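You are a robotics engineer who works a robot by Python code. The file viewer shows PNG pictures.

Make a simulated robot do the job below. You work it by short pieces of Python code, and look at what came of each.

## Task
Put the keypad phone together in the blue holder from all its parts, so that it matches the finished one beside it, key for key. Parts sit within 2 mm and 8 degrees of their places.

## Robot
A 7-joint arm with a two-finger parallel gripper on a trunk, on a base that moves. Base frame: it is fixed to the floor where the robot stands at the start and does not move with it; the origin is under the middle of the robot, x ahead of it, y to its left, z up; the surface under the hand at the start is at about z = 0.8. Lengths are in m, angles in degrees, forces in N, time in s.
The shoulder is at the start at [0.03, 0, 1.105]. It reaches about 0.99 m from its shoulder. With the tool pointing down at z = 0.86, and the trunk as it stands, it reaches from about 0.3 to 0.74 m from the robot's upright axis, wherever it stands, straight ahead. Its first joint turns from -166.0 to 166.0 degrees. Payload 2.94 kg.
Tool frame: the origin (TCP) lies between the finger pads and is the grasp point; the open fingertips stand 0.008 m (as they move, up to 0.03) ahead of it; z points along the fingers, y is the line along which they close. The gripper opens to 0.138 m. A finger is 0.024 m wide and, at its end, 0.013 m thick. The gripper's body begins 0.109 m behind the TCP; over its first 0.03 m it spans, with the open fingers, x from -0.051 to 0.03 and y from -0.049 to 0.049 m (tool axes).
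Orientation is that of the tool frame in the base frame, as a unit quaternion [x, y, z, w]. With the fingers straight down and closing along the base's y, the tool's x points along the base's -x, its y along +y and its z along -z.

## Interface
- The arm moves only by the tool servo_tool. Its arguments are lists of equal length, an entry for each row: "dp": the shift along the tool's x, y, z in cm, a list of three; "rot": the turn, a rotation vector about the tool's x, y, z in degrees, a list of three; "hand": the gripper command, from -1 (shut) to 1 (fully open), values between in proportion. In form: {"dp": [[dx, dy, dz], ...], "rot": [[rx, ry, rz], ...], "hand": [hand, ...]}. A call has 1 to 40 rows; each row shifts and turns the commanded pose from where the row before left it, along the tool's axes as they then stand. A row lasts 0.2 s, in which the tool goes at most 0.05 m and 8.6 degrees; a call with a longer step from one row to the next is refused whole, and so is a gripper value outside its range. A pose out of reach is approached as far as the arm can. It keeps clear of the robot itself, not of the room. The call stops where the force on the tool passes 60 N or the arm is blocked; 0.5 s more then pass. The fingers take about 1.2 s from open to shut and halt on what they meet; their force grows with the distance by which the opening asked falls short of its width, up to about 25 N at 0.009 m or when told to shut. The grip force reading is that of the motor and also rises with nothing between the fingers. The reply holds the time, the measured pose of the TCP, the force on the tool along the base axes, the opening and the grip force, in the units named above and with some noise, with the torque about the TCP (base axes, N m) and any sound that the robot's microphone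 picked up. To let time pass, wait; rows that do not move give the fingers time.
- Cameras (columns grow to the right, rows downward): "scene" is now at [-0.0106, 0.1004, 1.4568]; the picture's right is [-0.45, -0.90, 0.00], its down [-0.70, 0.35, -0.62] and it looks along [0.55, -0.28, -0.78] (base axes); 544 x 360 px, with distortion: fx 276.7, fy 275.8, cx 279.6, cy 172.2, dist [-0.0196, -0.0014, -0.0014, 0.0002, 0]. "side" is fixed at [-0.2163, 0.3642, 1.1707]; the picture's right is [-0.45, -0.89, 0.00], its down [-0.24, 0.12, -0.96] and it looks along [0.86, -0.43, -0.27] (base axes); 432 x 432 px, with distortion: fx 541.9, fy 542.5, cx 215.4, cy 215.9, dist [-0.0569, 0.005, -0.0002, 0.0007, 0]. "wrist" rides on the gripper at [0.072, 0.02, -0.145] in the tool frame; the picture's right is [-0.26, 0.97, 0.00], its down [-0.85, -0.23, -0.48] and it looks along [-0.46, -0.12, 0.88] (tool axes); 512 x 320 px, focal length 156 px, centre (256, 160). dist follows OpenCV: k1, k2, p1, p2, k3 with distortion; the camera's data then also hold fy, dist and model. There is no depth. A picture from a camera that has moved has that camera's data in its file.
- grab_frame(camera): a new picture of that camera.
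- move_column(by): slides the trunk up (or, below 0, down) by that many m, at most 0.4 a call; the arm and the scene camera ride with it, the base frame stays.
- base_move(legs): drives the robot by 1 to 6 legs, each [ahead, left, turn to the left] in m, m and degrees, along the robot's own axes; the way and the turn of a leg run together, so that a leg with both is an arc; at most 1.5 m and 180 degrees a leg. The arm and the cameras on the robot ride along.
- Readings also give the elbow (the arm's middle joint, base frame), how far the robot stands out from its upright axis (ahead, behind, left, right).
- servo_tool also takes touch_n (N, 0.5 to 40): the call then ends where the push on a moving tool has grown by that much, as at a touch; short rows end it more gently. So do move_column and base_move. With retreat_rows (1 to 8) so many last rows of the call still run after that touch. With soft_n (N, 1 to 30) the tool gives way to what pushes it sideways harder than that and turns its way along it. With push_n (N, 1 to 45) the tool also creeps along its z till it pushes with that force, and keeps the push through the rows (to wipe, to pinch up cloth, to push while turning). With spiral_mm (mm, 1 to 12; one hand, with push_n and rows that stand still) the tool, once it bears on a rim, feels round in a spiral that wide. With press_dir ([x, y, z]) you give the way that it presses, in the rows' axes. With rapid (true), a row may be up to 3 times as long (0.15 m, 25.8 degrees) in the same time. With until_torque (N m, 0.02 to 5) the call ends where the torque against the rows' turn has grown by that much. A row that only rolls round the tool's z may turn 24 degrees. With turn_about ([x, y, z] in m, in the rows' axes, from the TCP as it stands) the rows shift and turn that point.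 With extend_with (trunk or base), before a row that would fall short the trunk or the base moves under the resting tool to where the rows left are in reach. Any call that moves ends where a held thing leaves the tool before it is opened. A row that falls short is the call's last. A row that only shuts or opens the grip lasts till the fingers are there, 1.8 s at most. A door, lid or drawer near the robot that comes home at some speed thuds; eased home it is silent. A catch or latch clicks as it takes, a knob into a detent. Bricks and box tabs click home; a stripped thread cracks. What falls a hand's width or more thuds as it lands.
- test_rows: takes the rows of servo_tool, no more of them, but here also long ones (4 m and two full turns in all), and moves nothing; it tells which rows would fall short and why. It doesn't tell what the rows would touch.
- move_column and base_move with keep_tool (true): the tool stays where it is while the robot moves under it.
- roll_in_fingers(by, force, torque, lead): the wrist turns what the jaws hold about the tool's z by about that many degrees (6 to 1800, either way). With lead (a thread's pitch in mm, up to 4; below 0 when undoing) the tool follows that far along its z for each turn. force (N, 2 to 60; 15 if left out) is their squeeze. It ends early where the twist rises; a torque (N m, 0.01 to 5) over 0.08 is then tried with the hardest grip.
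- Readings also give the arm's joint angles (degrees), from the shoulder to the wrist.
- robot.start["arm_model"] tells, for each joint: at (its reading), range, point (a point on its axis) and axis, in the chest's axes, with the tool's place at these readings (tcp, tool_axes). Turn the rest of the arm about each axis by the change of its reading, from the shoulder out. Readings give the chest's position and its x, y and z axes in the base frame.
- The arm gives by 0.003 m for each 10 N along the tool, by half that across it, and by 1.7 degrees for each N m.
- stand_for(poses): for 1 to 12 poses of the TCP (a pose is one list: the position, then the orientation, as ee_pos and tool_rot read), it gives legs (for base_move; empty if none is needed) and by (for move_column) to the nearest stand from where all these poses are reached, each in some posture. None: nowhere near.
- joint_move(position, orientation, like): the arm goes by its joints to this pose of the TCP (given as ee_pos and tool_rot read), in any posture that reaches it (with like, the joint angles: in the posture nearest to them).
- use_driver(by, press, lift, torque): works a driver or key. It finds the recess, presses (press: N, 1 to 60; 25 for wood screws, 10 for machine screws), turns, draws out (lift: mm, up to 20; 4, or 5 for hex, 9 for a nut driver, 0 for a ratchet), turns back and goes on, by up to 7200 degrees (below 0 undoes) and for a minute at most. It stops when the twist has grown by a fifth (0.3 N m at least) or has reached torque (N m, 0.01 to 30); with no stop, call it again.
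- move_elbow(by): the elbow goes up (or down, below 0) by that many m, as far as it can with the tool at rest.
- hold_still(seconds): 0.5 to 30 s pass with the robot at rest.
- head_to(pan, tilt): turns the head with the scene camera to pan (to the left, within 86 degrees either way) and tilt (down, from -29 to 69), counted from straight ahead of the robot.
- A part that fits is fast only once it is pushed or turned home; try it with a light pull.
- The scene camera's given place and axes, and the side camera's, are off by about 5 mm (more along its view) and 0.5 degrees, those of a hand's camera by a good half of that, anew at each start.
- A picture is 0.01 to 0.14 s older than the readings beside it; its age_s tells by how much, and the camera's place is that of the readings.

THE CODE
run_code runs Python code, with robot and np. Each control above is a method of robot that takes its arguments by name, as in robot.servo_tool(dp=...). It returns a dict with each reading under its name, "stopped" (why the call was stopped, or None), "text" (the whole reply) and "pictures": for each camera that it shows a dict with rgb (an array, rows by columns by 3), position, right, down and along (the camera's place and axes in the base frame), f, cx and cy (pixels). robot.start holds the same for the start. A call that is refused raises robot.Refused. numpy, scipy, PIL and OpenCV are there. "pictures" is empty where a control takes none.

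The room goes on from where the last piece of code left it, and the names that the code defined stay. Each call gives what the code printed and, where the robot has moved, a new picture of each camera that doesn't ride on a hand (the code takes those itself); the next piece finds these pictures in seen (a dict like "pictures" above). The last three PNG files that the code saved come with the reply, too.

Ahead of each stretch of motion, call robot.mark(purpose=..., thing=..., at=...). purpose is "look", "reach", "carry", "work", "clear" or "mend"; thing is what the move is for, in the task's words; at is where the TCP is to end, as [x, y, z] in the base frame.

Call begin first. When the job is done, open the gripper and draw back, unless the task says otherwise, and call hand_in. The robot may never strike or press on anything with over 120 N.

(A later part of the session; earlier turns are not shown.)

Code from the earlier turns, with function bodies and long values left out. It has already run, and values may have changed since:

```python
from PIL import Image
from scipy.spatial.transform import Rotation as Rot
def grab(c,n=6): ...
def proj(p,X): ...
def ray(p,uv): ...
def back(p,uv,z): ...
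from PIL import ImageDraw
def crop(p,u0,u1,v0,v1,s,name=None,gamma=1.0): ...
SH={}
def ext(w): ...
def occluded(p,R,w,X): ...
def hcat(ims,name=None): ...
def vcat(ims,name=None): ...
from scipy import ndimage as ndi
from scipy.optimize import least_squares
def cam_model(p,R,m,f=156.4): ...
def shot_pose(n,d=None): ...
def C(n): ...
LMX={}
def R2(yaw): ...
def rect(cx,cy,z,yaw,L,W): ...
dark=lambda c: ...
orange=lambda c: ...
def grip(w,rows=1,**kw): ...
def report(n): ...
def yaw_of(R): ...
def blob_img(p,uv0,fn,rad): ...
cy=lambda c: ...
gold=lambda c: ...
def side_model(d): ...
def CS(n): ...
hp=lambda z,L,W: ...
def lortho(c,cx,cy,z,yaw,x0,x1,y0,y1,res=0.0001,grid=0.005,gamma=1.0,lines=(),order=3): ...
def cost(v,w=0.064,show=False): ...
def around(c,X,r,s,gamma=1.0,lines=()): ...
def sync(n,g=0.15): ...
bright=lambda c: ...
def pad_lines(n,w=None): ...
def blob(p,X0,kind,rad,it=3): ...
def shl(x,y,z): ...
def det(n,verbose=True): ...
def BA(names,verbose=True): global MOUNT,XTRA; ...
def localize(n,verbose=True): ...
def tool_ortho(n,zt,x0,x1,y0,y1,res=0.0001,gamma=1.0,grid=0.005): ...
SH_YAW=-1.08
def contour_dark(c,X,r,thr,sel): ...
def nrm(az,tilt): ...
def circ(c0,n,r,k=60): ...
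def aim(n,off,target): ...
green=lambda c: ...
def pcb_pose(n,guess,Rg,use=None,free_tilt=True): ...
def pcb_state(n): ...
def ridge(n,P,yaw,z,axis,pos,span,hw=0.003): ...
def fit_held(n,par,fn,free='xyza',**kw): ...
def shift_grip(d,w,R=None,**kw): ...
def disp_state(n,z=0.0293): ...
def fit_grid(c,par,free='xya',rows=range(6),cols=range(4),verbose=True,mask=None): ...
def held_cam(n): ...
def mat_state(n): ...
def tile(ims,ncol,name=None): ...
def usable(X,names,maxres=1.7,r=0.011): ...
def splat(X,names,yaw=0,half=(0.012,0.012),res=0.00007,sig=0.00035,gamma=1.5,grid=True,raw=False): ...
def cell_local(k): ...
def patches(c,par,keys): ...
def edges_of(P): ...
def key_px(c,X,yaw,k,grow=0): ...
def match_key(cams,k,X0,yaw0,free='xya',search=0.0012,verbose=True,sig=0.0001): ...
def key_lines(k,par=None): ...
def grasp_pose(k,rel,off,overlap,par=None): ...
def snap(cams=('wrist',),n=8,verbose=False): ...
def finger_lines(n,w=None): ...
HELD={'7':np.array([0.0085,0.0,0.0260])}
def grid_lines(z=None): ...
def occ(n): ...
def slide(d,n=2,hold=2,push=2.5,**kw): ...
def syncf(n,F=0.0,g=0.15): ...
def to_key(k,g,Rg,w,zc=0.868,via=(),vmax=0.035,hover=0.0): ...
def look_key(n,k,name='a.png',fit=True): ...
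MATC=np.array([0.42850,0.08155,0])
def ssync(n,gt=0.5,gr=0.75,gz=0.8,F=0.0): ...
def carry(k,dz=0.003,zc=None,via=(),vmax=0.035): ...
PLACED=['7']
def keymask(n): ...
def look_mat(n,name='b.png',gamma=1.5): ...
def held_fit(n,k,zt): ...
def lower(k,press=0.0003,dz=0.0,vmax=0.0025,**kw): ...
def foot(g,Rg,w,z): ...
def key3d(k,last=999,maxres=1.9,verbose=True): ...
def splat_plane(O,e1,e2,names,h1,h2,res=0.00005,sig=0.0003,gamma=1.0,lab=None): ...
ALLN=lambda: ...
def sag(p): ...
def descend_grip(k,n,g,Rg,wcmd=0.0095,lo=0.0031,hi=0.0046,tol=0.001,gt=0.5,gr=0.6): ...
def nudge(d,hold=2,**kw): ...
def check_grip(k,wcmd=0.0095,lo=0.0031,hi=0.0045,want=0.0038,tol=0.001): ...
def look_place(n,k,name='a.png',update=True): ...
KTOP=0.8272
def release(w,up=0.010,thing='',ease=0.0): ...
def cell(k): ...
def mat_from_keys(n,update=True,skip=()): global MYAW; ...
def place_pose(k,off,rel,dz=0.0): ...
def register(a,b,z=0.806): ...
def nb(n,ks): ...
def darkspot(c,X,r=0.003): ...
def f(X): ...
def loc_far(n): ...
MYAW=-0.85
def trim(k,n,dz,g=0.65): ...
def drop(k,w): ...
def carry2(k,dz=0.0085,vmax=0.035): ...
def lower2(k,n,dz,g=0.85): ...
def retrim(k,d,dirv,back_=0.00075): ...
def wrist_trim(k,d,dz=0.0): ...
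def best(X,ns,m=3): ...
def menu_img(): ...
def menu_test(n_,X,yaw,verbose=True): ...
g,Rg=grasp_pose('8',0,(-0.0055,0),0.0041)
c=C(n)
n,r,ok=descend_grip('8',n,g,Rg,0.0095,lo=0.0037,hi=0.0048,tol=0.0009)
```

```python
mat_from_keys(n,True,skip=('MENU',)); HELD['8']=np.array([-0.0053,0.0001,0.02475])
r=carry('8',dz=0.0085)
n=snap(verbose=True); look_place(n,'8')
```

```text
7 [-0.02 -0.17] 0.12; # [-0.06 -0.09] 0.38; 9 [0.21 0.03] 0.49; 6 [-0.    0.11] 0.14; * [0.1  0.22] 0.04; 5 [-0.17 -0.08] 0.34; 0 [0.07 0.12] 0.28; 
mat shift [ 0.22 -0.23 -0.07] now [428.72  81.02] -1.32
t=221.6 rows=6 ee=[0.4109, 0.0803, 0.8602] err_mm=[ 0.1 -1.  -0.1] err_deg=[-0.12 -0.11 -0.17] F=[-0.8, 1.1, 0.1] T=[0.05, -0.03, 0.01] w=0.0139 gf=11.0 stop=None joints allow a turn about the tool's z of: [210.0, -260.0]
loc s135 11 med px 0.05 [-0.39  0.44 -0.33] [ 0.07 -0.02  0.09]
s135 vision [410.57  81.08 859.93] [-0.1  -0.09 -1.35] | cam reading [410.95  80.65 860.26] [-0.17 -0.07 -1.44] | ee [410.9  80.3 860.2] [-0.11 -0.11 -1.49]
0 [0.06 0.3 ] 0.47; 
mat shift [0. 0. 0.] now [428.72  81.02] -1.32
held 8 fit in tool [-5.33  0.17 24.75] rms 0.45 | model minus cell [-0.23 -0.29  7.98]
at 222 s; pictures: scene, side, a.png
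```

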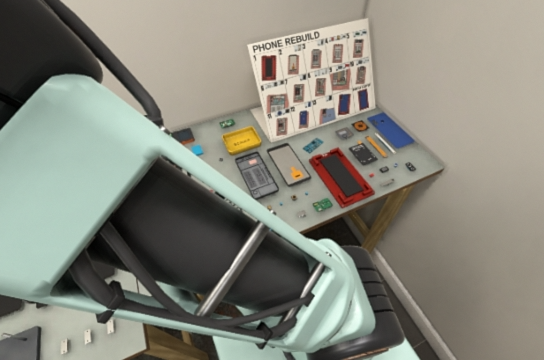

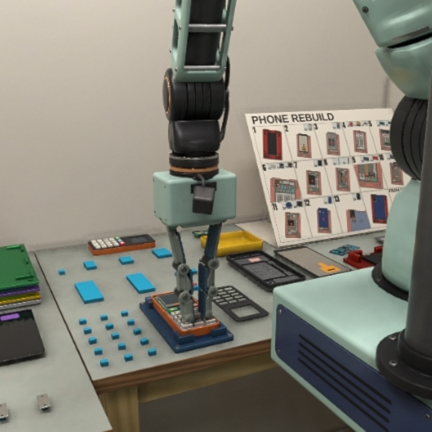

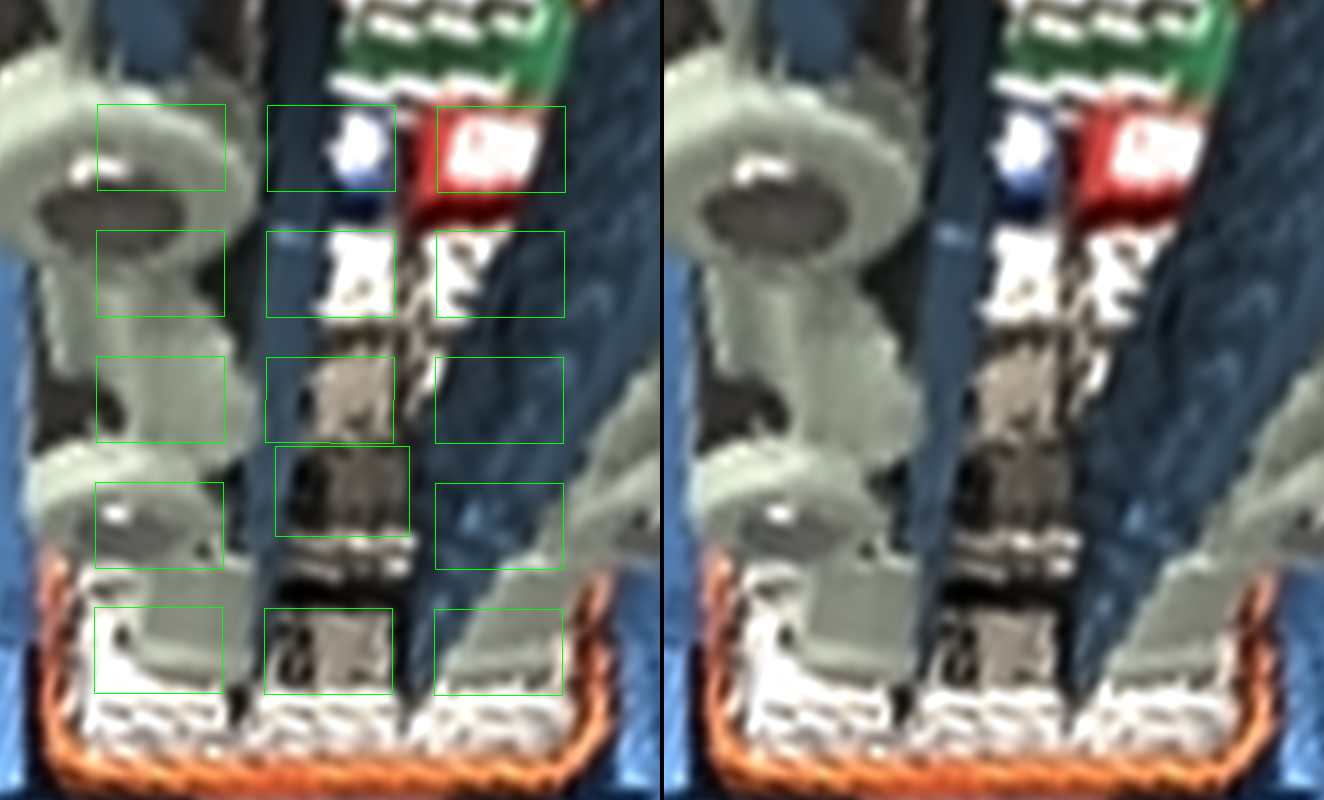

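```python
MATC[:2]=[0.42855,0.0812]; MYAW=-1.25
n=lower2('8',n,0.0053,g=0.7); report(n)
```

```text
err xyz [-0.27 -0.25 -0.33] rad/tan -0.35 -0.1 [-0.1  -0.09 -0.03]
cmd [ 0.02  0.33 -2.74]
t=222.4 rows=4 ee=[0.4107, 0.0817, 0.8587] err_mm=[0.  0.2 1.4] err_deg=[-0.1  -0.1  -0.17] F=[0.3, 0.6, -0.1] T=[-0.01, 0.06, 0.0] w=0.0139 gf=10.3 stop=None joints allow a turn about the tool's z of: [210.0, -260.0]
0 [0.18 0.06] 0.29; 
mat shift [0. 0. 0.] now [428.55  81.2 ] -1.25
held 8 fit in tool [-5.34  0.16 24.75] rms 0.45 | model minus cell [0.35 0.1  5.81]
s136 vision [410.98  81.62 857.75] [-0.03 -0.09 -1.41] | cam reading [411.21  81.38 857.6 ] [-0.06 -0.06 -1.48] | ee [410.7  81.7 858.7] [-0.11 -0.11 -1.49]
at 222 s; pictures: scene, side, a.png
```

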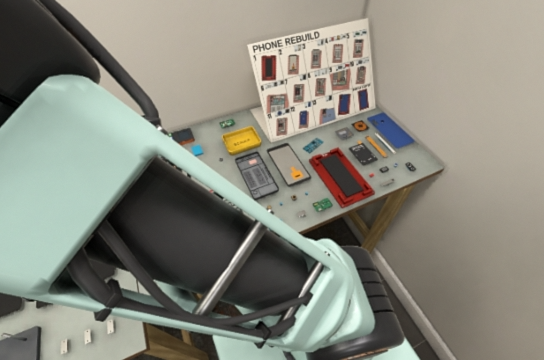

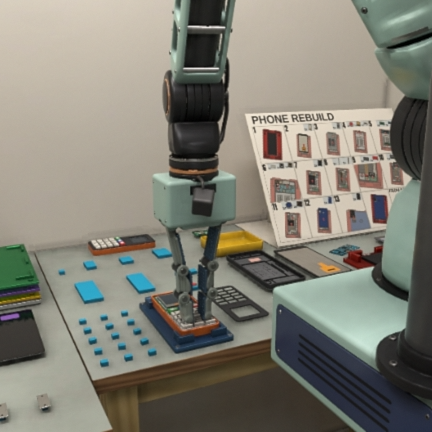

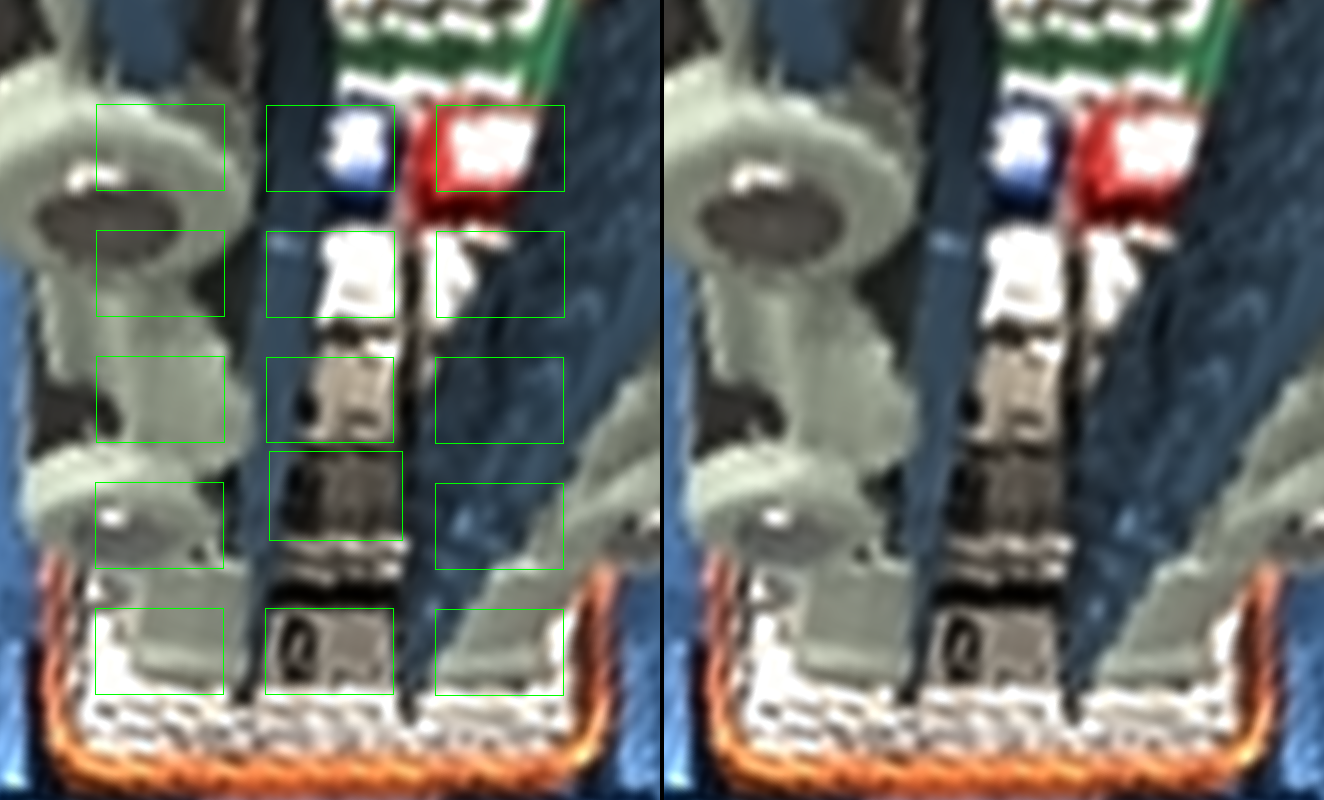

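```python
n=drop('8',0.0172)
```

```text
t=223.2 rows=1 ee=[0.4107, 0.0817, 0.8582] err_mm=[0.  0.2 0.9] err_deg=[-0.1  -0.1  -0.17] F=[0.7, -0.1, 0.8] T=[-0.01, 0.01, -0.03] w=0.0178 gf=0.0 stop=None mean force: [0.25, 0.22, 0.76] joints allow a turn about the tool's z of: [210.0, -260.0]
loc s137 11 med px 0.06 [-0.35 -0.39 -0.21] [ 0.07 -0.03 -0.01]
s137 vision [410.79  81.72 857.08] [ 0.   -0.09 -1.39] | cam reading [411.14  82.11 857.3 ] [-0.07 -0.06 -1.38] | ee [410.7  81.7 858.2] [-0.11 -0.11 -1.49]
0 [0.03 0.12] 0.37; 8 [ 0.22 -0.  ] 0.31; 
mat shift [0. 0. 0.] now [428.55  81.2 ] -1.25
8 [416.19  81.47 827.2 ] yaw -1.2 rms 0.31 views 1
dropped at [ 0.22 -0.  ]
at 223 s; pictures: scene, side, a.png
```

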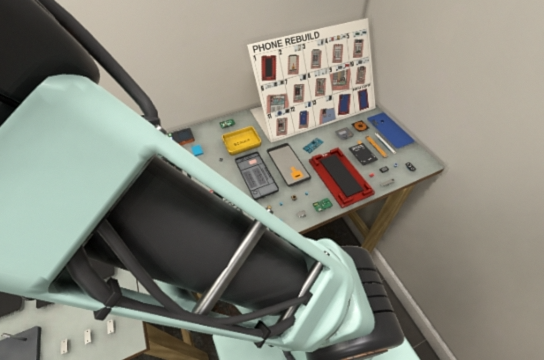

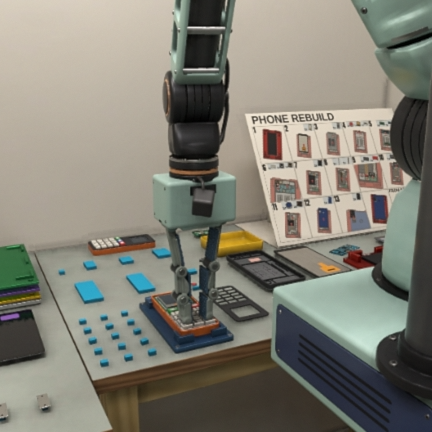

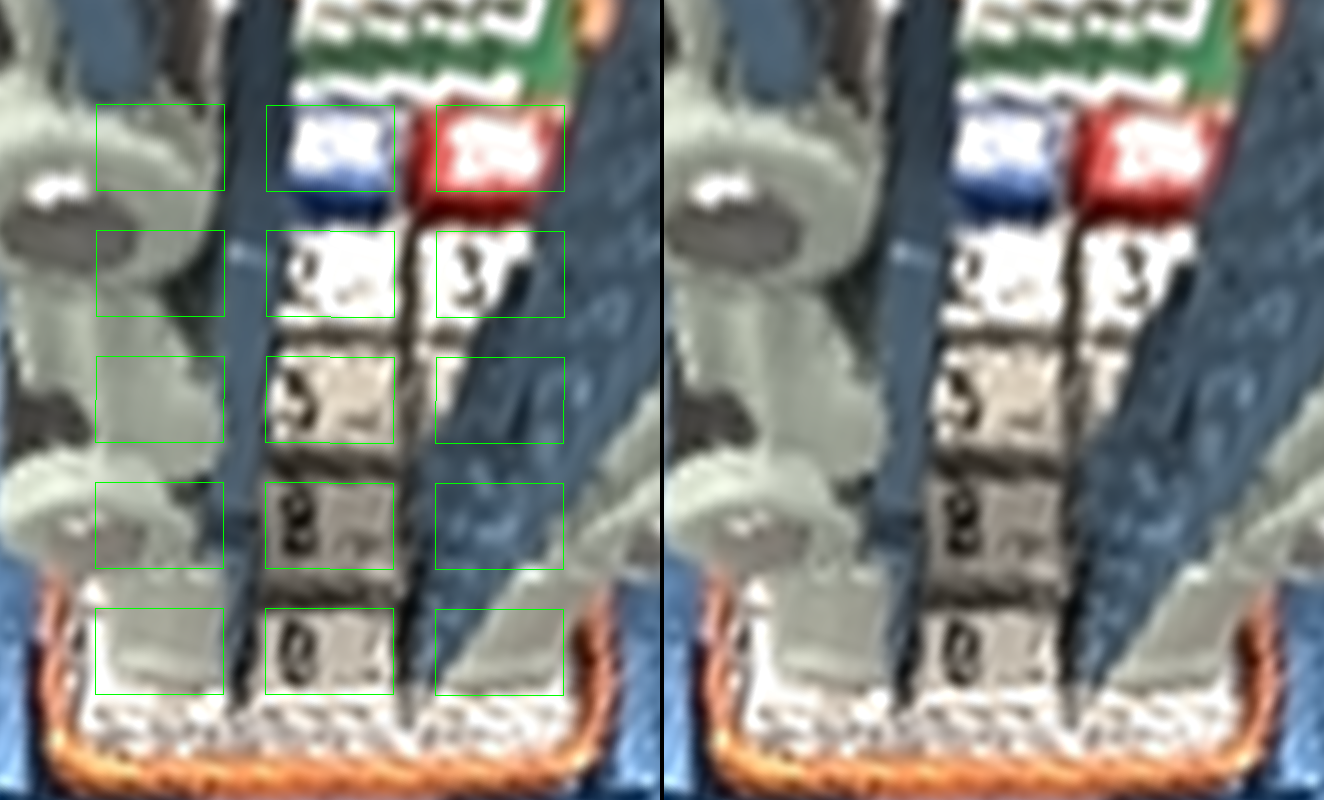

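```python
CV0=np.array([0.486,-0.0187,0.801])
us=usable(CV0,ALLN(),r=0.02); us=sorted(us,key=lambda t:t[1])
print([(n_,round(float(s_),2),(C(n_)['position']*1000).round().astype(int).tolist()) for n_,s_ in us])
print({k:(np.array(v)*1000).round(2).tolist() for k,v in LMX.items() if k.startswith('ho')})
hcat([lortho(C(n_),0.486,-0.0187,0.801,0,-0.085,0.085,-0.04,0.04,res=0.0002,grid=0.01,gamma=0.7) for n_ in('s90','s69','s125')]).save('a.png')
```

```text
[('s21', 0.87, [477, 15, 989]), ('s20', 0.88, [476, 14, 989]), ('s19', 0.94, [476, 15, 1001]), ('s47', 0.95, [393, 36, 999]), ('s46', 0.95, [393, 36, 999]), ('s45', 0.97, [393, 34, 1001]), ('s13', 0.98, [414, 9, 990]), ('s14', 0.98, [414, 8, 990]), ('s15', 0.98, [414, 8, 990]), ('s101', 1.0, [495, 59, 1001]), ('s100', 1.0, [495, 59, 1001]), ('s102', 1.0, [495, 58, 1001]), ('s122', 1.02, [418, 11, 1000]), ('s124', 1.02, [419, 10, 1000]), ('s121', 1.02, [419, 10, 1001]), ('s120', 1.02, [419, 10, 1001]), ('s125', 1.02, [419, 10, 1001]), ('s118', 1.02, [418, 11, 1001]), ('s116', 1.02, [418, 11, 1001]), ('s119', 1.02, [419, 10, 1001]), ('s117', 1.03, [419, 9, 1001]), ('s99', 1.03, [496, 58, 1005]), ('s123', 1.03, [419, 9, 1001]), ('s115', 1.04, [421, 10, 1004]), ('s12', 1.04, [413, 8, 1001]), ('s69', 1.06, [403, -184, 1004]), ('s107', 1.06, [382, 13, 1001]), ('s108', 1.07, [382, 13, 1001]), ('s110', 1.07, [381, 12, 1001]), ('s111', 1.07, [381, 12, 1001]), ('s109', 1.07, [380, 12, 1001]), ('s106', 1.08, [380, 13, 1005]), ('s3', 1.09, [558, 198, 1007]), ('s91', 1.1, [518, 41, 996]), ('s90', 1.11, [517, 41, 1000]), ('s96', 1.14, [529, 41, 996]), ('s95', 1.15, [530, 42, 998]), ('s94', 1.17, [530, 40, 1000]), ('s76', 1.19, [662, 106, 975]), ('s75', 1.2, [662, 106, 976]), ('s80', 1.33, [467, 216, 975]), ('s81', 1.33, [466, 215, 974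]), ('s31', 1.45, [421, 103, 994]), ('s32', 1.45, [421, 103, 995]), ('s33', 1.46, [420, 103, 994]), ('s34', 1.46, [419, 103, 994]), ('s30', 1.46, [421, 102, 996])]
{'ho00': [491.02, -2.49, 800.69], 'ho01': [490.78, -19.51, 800.66], 'ho02': [490.44, -36.32, 800.75], 'ho10': [503.6, -2.67, 800.68], 'ho11': [503.37, -19.62, 800.69], 'ho12': [503.1, -36.65, 800.68], 'ho20': [516.23, -2.81, 800.62], 'ho21': [515.96, -19.82, 800.62], 'ho22': [515.63, -36.81, 800.63], 'ho30': [528.83, -2.97, 800.55], 'ho31': [528.53, -19.97, 800.56], 'ho32': [528.26, -36.88, 800.57], 'ho41': [541.11, -20.09, 800.49], 'ho42': [540.82, -36.94, 800.55], 'ho40': [541.41, -3.01, 800.5]}
at 223 s; pictures: a.png
```

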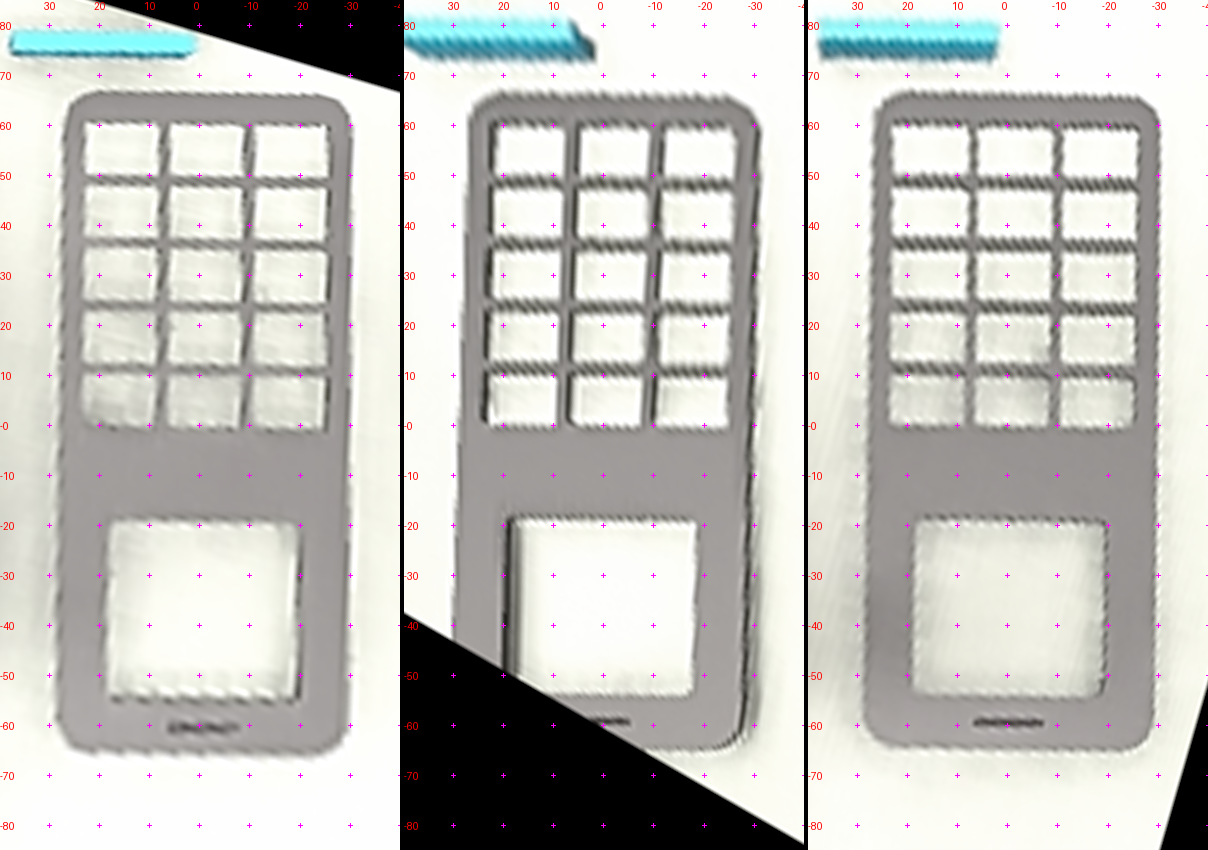

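```python
H=np.array([LMX[f'ho{i}{j}'] for i in range(5) for j in range(3)]); L_=np.array([[(i-2)*0.0126,(1-j)*0.017] for i in range(5) for j in range(3)])
f=lambda p:(p[:2]+L_@R2(p[2])[:2,:2].T-H[:,:2]).ravel()*1000
s=least_squares(f,[0.516,-0.0198,-0.7]); HC=s.x.copy(); print('hole grid centre',HC,np.abs(s.fun).max())
def edge_prof(n_,O,yaw,xr,yr,z):
    c=C(n_); cor=np.array([[a,b,0] for a in xr for b in yr])@R2(yaw).T+np.r_[O,z]; uv=proj(c,cor)
    if not np.all(np.isfinite(uv)) or uv.min()<1 or uv[:,0].max()>510 or uv[:,1].max()>318 or ((cor-c['position'])@c['along']).min()<0.03: return None
    vv,uu=np.mgrid[int(uv[:,1].min()):int(uv[:,1].max())+2,int(uv[:,0].min()):int(uv[:,0].max())+2]; P=np.stack([uu,vv],-1).reshape(-1,2)
    X=back(c,P,z); Q=(X-np.r_[O,z])@R2(yaw); m=(Q[:,0]>xr[0])&(Q[:,0]<xr[1])&(Q[:,1]>yr[0])&(Q[:,1]<yr[1])
    p,R=shot_pose(n_); m&=~occluded(p,R,SH[n_]['w'],X)
    cl=(c['position']-np.r_[O,z])@R2(yaw)
    return Q[m],c['rgb'][P[m,1],P[m,0]].astype(float),cl
for nme,yr in(('left',(0.022,0.036)),('right',(-0.036,-0.022))):
    out=[]
    for n_ in ALLN():
        try: e=edge_prof(n_,HC[:2],HC[2],(-0.085,-0.035),yr,0.8)
        except Exception as ex: continue
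        if e is not None and len(e[0])>60: out.append((n_,len(e[0]),round(float((e[2][1]-np.mean(yr))/e[2][2]),2)))
    print(nme,sorted(out,key=lambda t:t[2]))
try:
    import matplotlib; print(matplotlib.__version__)
except Exception as e: print(e)
```

```text
hole grid centre [ 0.51594006 -0.01976974 -0.77282642] 0.16402507579778985
left [('s15', 624, -0.02), ('s12', 561, -0.01), ('s13', 629, -0.01), ('s14', 624, -0.01), ('s117', 572, -0.01), ('s123', 568, -0.01), ('s115', 564, -0.0), ('s116', 573, 0.0), ('s118', 578, 0.0), ('s119', 576, -0.0), ('s120', 580, -0.0), ('s121', 579, -0.0), ('s122', 581, 0.0), ('s124', 578, -0.0), ('s125', 577, -0.0), ('s106', 521, 0.01), ('s107', 537, 0.01), ('s108', 541, 0.01), ('s109', 532, 0.01), ('s110', 537, 0.01), ('s111', 535, 0.01), ('s20', 769, 0.02), ('s19', 675, 0.03), ('s21', 774, 0.03), ('s57', 340, 0.08), ('s58', 337, 0.08), ('s59', 343, 0.08), ('s60', 343, 0.08), ('s63', 325, 0.08), ('s56', 322, 0.09), ('s45', 651, 0.12), ('s46', 671, 0.13), ('s47', 672, 0.13), ('s94', 397, 0.15), ('s90', 435, 0.16), ('s91', 442, 0.16), ('s96', 411, 0.16), ('s95', 403, 0.17), ('s99', 502, 0.24), ('s101', 526, 0.24), ('s102', 525, 0.24), ('s100', 526, 0.25), ('s61', 65, 0.38), ('s62', 63, 0.39), ('s129', 300, 0.45), ('s131', 305, 0.45), ('s5', 218, 0.46), ('s130', 315, 0.46), ('s24', 214, 0.47), ('s30', 436, 0.47), ('s31', 443, 0.47), ('s32', 444, 0.47), ('s33', 443, 0.47), ('s34', 441, 0.47), ('s6', 215, 0.48), ('s7', 205, 0.48), ('s25', 226, 0.48), ('s26', 216, 0.48), ('s27', 217, 0.48), ('s37', 106, 0.48), ('s38', 87, 0.48), ('s39', 92, 0.48), ('s40', 91, 0.48), ('s41', 93, 0.48), ('s8', 201, 0.49), ('s72', 242, 0.55), ('s73', 252, 0.55), ('s77', 287, 0.55), ('s82', 314, 0.55), ('s83', 322, 0.55), ('s74', 249, 0.56), ('s75', 714, 0.56),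 ('s78', 296, 0.56), ('s84', 328, 0.56), ('s76', 723, 0.57), ('s48', 486, 0.93), ('s49', 482, 0.93), ('s132', 252, 0.96), ('s133', 256, 0.99), ('s134', 257, 0.99), ('s53', 323, 1.06), ('s52', 326, 1.08), ('s79', 530, 1.14), ('s128', 206, 1.17), ('s80', 576, 1.18), ('s81', 576, 1.18), ('s126', 210, 1.18), ('s127', 211, 1.18)]
right [('s69', 730, -0.67), ('s12', 903, 0.28), ('s115', 902, 0.28), ('s117', 921, 0.28), ('s123', 915, 0.28), ('s14', 1032, 0.29), ('s15', 1034, 0.29), ('s106', 821, 0.29), ('s109', 848, 0.29), ('s110', 850, 0.29), ('s111', 850, 0.29), ('s116', 929, 0.29), ('s118', 930, 0.29), ('s119', 925, 0.29), ('s120', 931, 0.29), ('s121', 932, 0.29), ('s122', 937, 0.29), ('s124', 932, 0.29), ('s125', 930, 0.29), ('s13', 1040, 0.3), ('s107', 860, 0.3), ('s108', 859, 0.3), ('s63', 227, 0.4), ('s64', 258, 0.42), ('s65', 260, 0.42), ('s94', 441, 0.44), ('s90', 485, 0.45), ('s91', 509, 0.46), ('s95', 459, 0.46), ('s96', 465, 0.46), ('s99', 556, 0.52), ('s101', 602, 0.53), ('s102', 592, 0.53), ('s100', 595, 0.54), ('s50', 136, 0.66), ('s54', 199, 0.67), ('s61', 261, 0.67), ('s51', 128, 0.68), ('s55', 202, 0.68), ('s62', 266, 0.68), ('s129', 279, 0.73), ('s131', 294, 0.74), ('s135', 158, 0.74), ('s5', 295, 0.75), ('s130', 289, 0.75), ('s136', 161, 0.75), ('s137', 162, 0.75), ('s24', 276, 0.76), ('s30', 391, 0.76), ('s31', 401, 0.77), ('s32', 399, 0.77), ('s33', 397, 0.77), ('s34', 397, 0.77), ('s37', 249, 0.77), ('s6', 311, 0.78), ('s7', 306, 0.78), ('s25', 292, 0.78), ('s26', 290, 0.78), ('s27', 292, 0.78), ('s38', 253, 0.79), ('s39', 256, 0.79), ('s40', 256, 0.79), ('s41', 251, 0.79), ('s8', 315, 0.8), ('s66', 147, 0.83), ('s77', 266, 0.83), ('s72', 247, 0.84), ('s82', 286, 0.84), ('s67', 149, 0.85), ('s68', 153, 0.85), ('s73', 254, 0.85), ('s78', 272, 0.85), ('s83',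 291, 0.85), ('s84', 294, 0.85), ('s74', 251, 0.86), ('s75', 460, 0.89), ('s76', 464, 0.9), ('s48', 417, 1.25), ('s49', 414, 1.25), ('s132', 222, 1.29), ('s133', 232, 1.33), ('s134', 233, 1.33), ('s53', 296, 1.38), ('s52', 297, 1.4), ('s79', 484, 1.45), ('s128', 181, 1.49), ('s126', 181, 1.5), ('s127', 183, 1.5), ('s80', 527, 1.51), ('s81', 504, 1.51)]
No module named 'matplotlib'
at 223 s; pictures: none, as the robot has not moved
```

```python
def prof_plot(views,xr,yr,z=0.8,O=None,yaw=None,W=700,Hh=130,axis=1):
    O=HC[:2] if O is None else O; yaw=HC[2] if yaw is None else yaw
    ims=[]
    for n_ in views:
        e=edge_prof(n_,O,yaw,xr,yr,z)
        I=Image.new('RGB',(W,Hh),(255,255,255)); d=ImageDraw.Draw(I); rr=yr if axis==1 else xr
        for y in np.arange(np.ceil(rr[0]*1000),rr[1]*1000):
            u=(y/1000-rr[0])/(rr[1]-rr[0])*W; d.line([u,0,u,Hh],fill=(200,200,255)); d.text((u+1,Hh-11),f'{y:.0f}',fill=(0,0,255))
        if e is not None:
            Q,val,cl=e
            for q,v in zip(Q,val.mean(1)):
                u=(q[axis]-rr[0])/(rr[1]-rr[0])*W; vv=Hh-v/260*Hh; d.ellipse([u-1,vv-1,u+1,vv+1],fill=(0,0,0))
            d.text((2,Hh-25),f'{n_} slope {(cl[axis]-np.mean(rr))/cl[2]:.2f}',fill=(255,0,0))
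        ims.append(I)
    return vcat(ims)
hcat([prof_plot(['s69','s14','s21','s46','s101','s75','s48','s80'],(-0.08,-0.035),(0.022,0.036)),prof_plot(['s69','s14','s21','s46','s101','s75','s48','s80'],(-0.08,-0.035),(-0.036,-0.022))]).save('a.png')
hcat([prof_plot(['s69','s14','s21','s46','s101','s75','s48','s80'],(-0.078,-0.052),(0.012,0.026)),prof_plot(['s69','s14','s21','s46','s101','s75','s48','s80'],(-0.078,-0.052),(-0.026,-0.012))]).save('b.png')
```

```text
at 223 s; pictures: a.png, b.png
```

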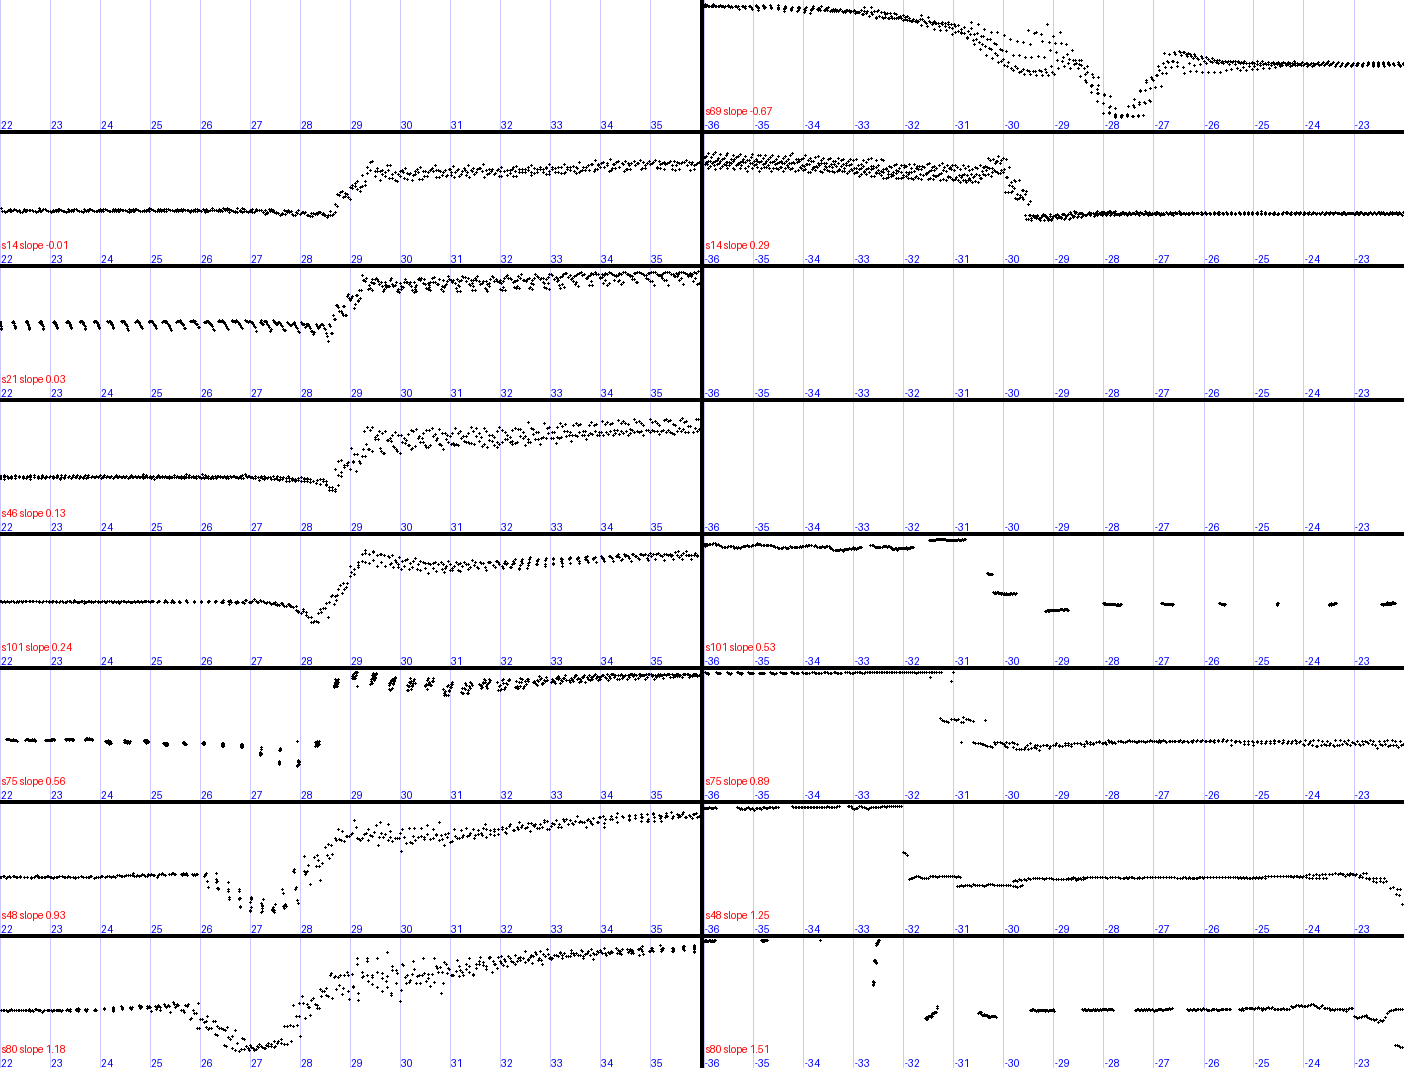

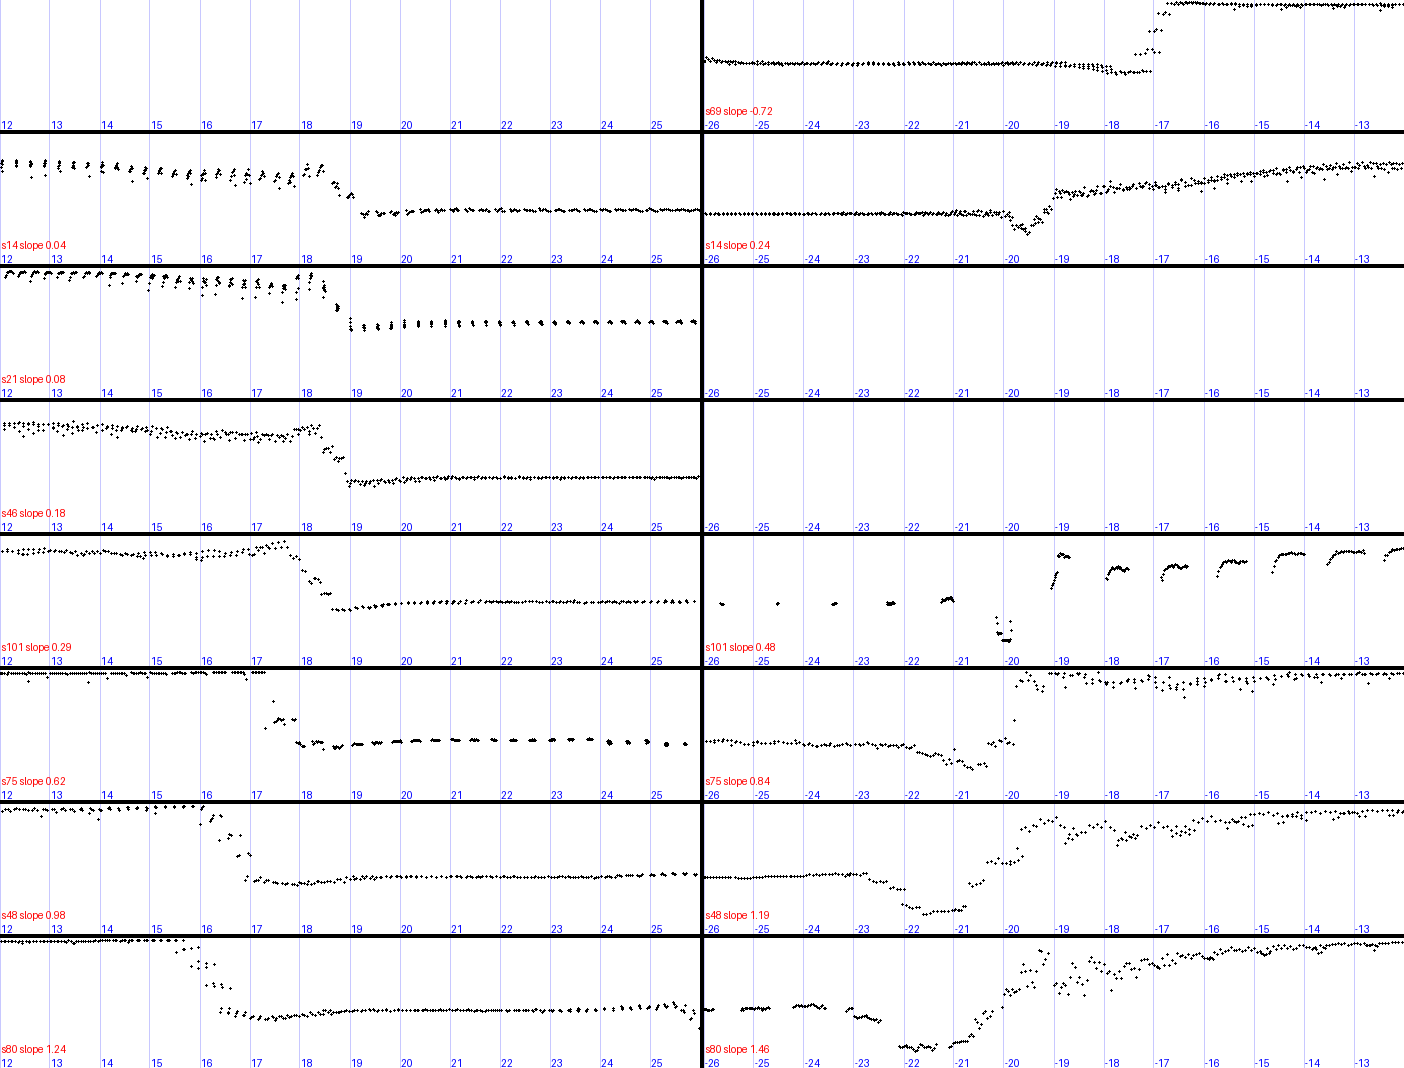

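```python
ims=[lortho(C(n_),HC[0],HC[1],0.8024,HC[2],-0.1,0.04,-0.036,0.036,res=0.00015,grid=0.01,gamma=1.0).rotate(90,expand=True) for n_ in('s69','s80')]
vcat(ims).save('a.png')
ims=[lortho(C(n_),HC[0],HC[1],0.8024,HC[2],-0.1,0.04,-0.036,0.036,res=0.00015,grid=0.01,gamma=1.0).rotate(90,expand=True) for n_ in('s48','s75')]
vcat(ims).save('b.png')
c=CS('s126') if 'side' in SH['s126'] else None
sdp=grab('side',16); crop(sdp,195,285,270,335,12,name='c.png')
```

```text
at 223 s; pictures: a.png, b.png, c.png
```

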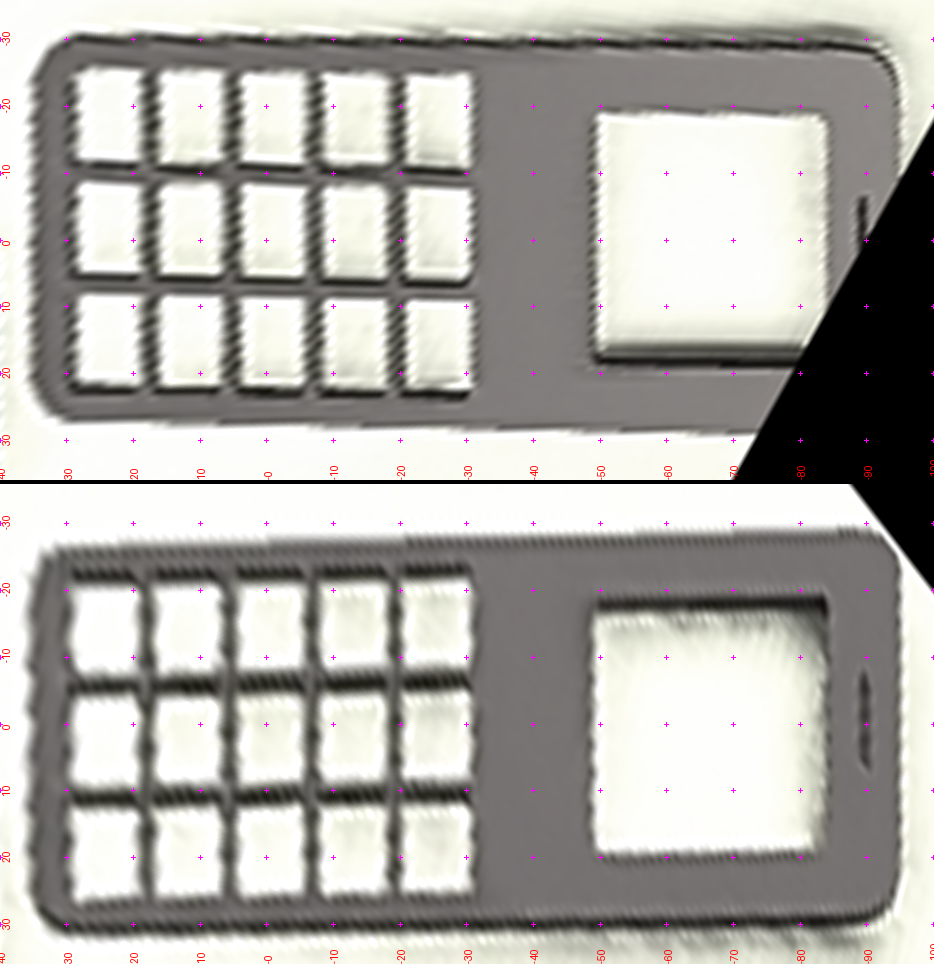

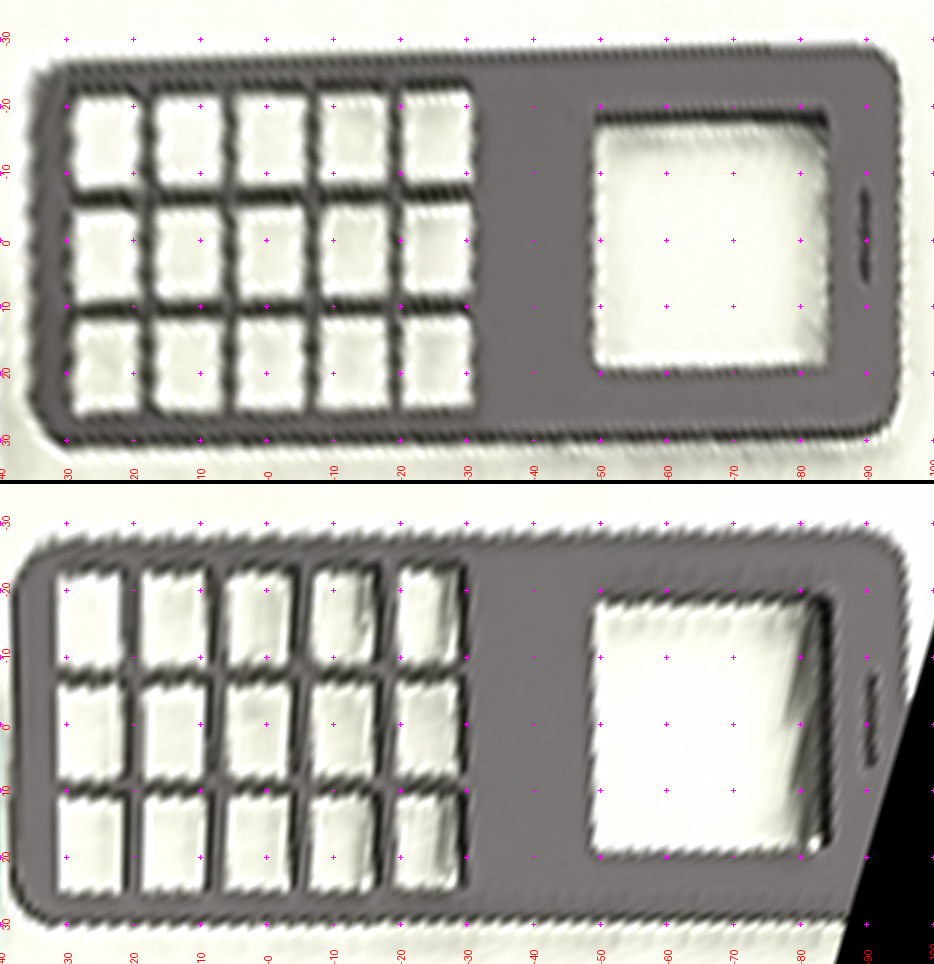

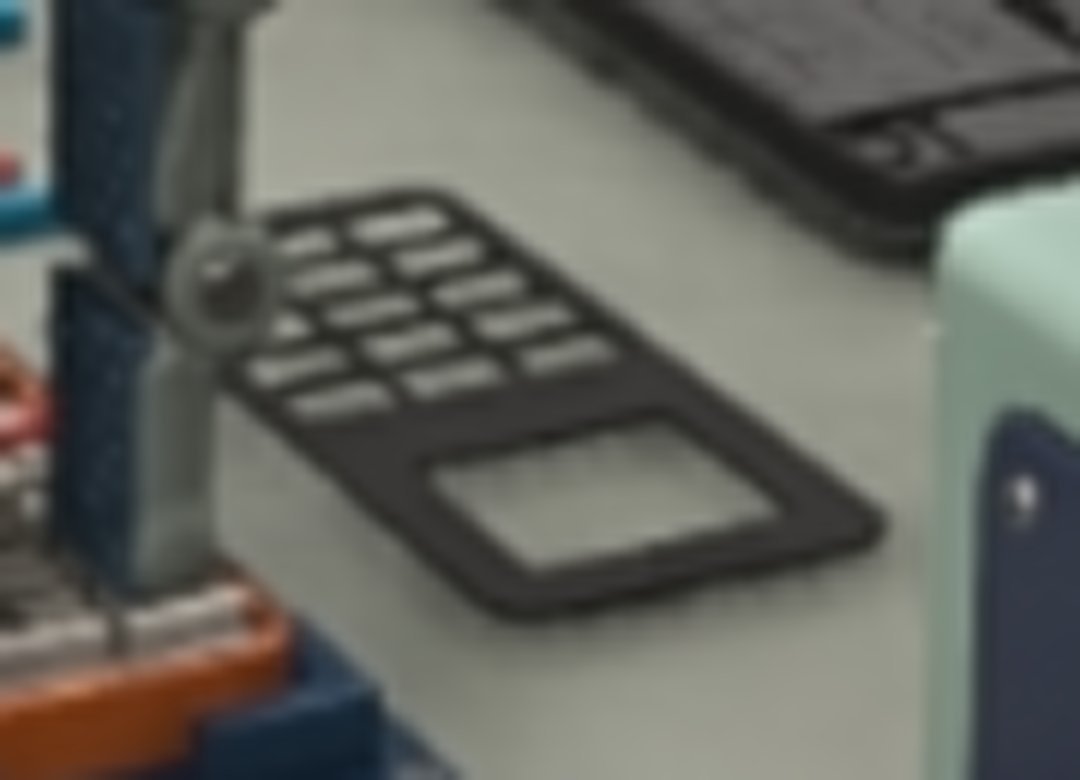

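```python
def sdbox(x,y,cx,cy,hx,hy,r=0.):
    qx=np.abs(x-cx)-hx+r; qy=np.abs(y-cy)-hy+r
    return np.hypot(np.maximum(qx,0),np.maximum(qy,0))+np.minimum(np.maximum(qx,qy),0)-r
# cover frame (mm): origin in the middle of the hole grid on the top face, +x toward the window
CD=dict(x0=-36.0,x1=95.0,W=58.,r=7.,hx=10.5,hy=14.8,wx0=49.,wx1=84.5,wy=38.,t=1.6)
def cov_sd(x,y,D):
    so=sdbox(x,y,(D['x0']+D['x1'])/2,0,(D['x1']-D['x0'])/2,D['W']/2,D['r'])
    gx=x-np.clip(np.round(x/12.6),-2,2)*12.6; gy=y-np.clip(np.round(y/17.),-1,1)*17.
    sh=np.minimum(sdbox(gx,gy,0,0,D['hx']/2,D['hy']/2),sdbox(x,y,(D['wx0']+D['wx1'])/2,0,(D['wx1']-D['wx0'])/2,D['wy']/2))
    return np.maximum(so,-sh)
def cov_R(p): return Rot.from_euler('ZYX',p[3:6],degrees=True)
def cov_hit(c,uv,p,dz):
    R=cov_R(p); o=R.inv().apply(c['position']*1000-p[:3]); d=R.inv().apply(ray(c,uv)); t=(dz-o[2])/d[:,2]; return o+d*t[:,None]
def cov_pix(n_,p,D,band=2.2,c=None):
    c=c or C(n_); vv,uu=np.mgrid[2:318,2:510]; uv=np.stack([uu,vv],-1).reshape(-1,2); R=cov_R(p)
    d=R.inv().apply(ray(c,uv)); uv=uv[d[:,2]<-0.2]; P=cov_hit(c,uv,p,-0.8); m=(np.abs(P[:,1])<34)&(P[:,0]>-41)&(P[:,0]<100); uv=uv[m]; P=P[m]
    X=(R.apply(P)+p[:3])/1000; pp,Rr=shot_pose(n_); ok=np.ones(len(X),bool)
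    for dd in([0,0,0],[0.005,0,0],[-0.005,0,0],[0,0.005,0],[0,-0.005,0]): ok&=~occluded(pp,Rr,SH[n_]['w'],X+dd)
    return uv[ok],P[ok]
CP=np.array([515.94,-19.77,801.3,179.23,-1.1,0.])
def cov_fit(views,p0,D0,freeD=(),freeP=range(6),verbose=True):
    data=[]
    for n_ in views:
        c=C(n_); uv,P=cov_pix(n_,p0,D0); sd_=cov_sd(P[:,0],P[:,1],D0); g=c['rgb'][uv[:,1],uv[:,0]].astype(float).mean(1)
        if (sd_<-2.5).sum()<30: continue
        lo=np.median(g[sd_<-2.5]); G=np.zeros((320,512)); Wt=np.zeros((320,512)); b=sd_>2.2; G[uv[b,1],uv[b,0]]=g[b]; Wt[uv[b,1],uv[b,0]]=1
        hi=(ndi.gaussian_filter(G,3)/(ndi.gaussian_filter(Wt,3)+1e-9))[uv[:,1],uv[:,0]]; m=(np.abs(sd_)<2.5)&(hi>lo+35)
        val=np.clip((g-lo)/(hi-lo+1e-6),0,1)[m]; px=np.median(np.linalg.norm(cov_hit(c,uv[m]+[0,1],p0,0)-cov_hit(c,uv[m],p0,0),axis=1))
        data.append((c,uv[m],val,px))
    freeP=list(freeP)
    def unpack(x):
        p=p0.copy(); p[freeP]=p0[freeP]+x[:len(freeP)]; D=dict(D0)
        for i,k in enumerate(freeD): D[k]=D0[k]+x[len(freeP)+i]
        return p,D
    def f(x):
        p,D=unpack(x-10); R_=[]
        for c,uv,val,px in data:
            s_=np.min([cov_sd(*cov_hit(c,uv,p,dz)[:,:2].T,D) for dz in(0,-D['t']/2,-D['t'])],0)
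            R_.append(1/(1+np.exp(-s_/(0.22*px)))-val)
        return np.concatenate(R_)
    s=least_squares(f,np.full(len(freeP)+len(freeD),10.),loss='soft_l1',f_scale=0.15,diff_step=0.002,max_nfev=25); p,D=unpack(s.x-10)
    if verbose: print(p.round(2),{k:round(float(D[k]),2) for k in freeD},'rms',np.sqrt(np.mean(s.fun**2)).round(3),len(s.fun))
    return p,D
VW=['s69','s80','s48','s75','s14','s46','s101','s91','s125','s21','s53','s31']
CP,CD=cov_fit(VW,CP,CD); CP,CD=cov_fit(VW,CP,CD,freeD=list(CD))
R=cov_R(CP); print((R.apply([[-36,0,0],[0,0,0],[30,0,0],[95,0,0],[30,29,0],[30,-29,0]])+CP[:3]).round(2))
```

```text
[515.99 -19.84 801.46 179.12  -0.77  -0.07] {} rms 0.151 48689
[515.97 -19.84 801.36 179.1   -0.82  -0.03] {'x0': -36.67, 'x1': 95.12, 'W': 58.08, 'r': 7.26, 'hx': 10.25, 'hy': 14.76, 'wx0': 49.22, 'wx1': 83.89, 'wy': 37.54, 't': 1.46} rms 0.131 48732
[[551.97 -20.41 800.84]
 [515.97 -19.84 801.36]
 [485.98 -19.37 801.79]
 [421.   -18.35 802.71]
 [485.53 -48.37 801.77]
 [486.44   9.62 801.8 ]]
at 223 s; pictures: none, as the robot has not moved
```

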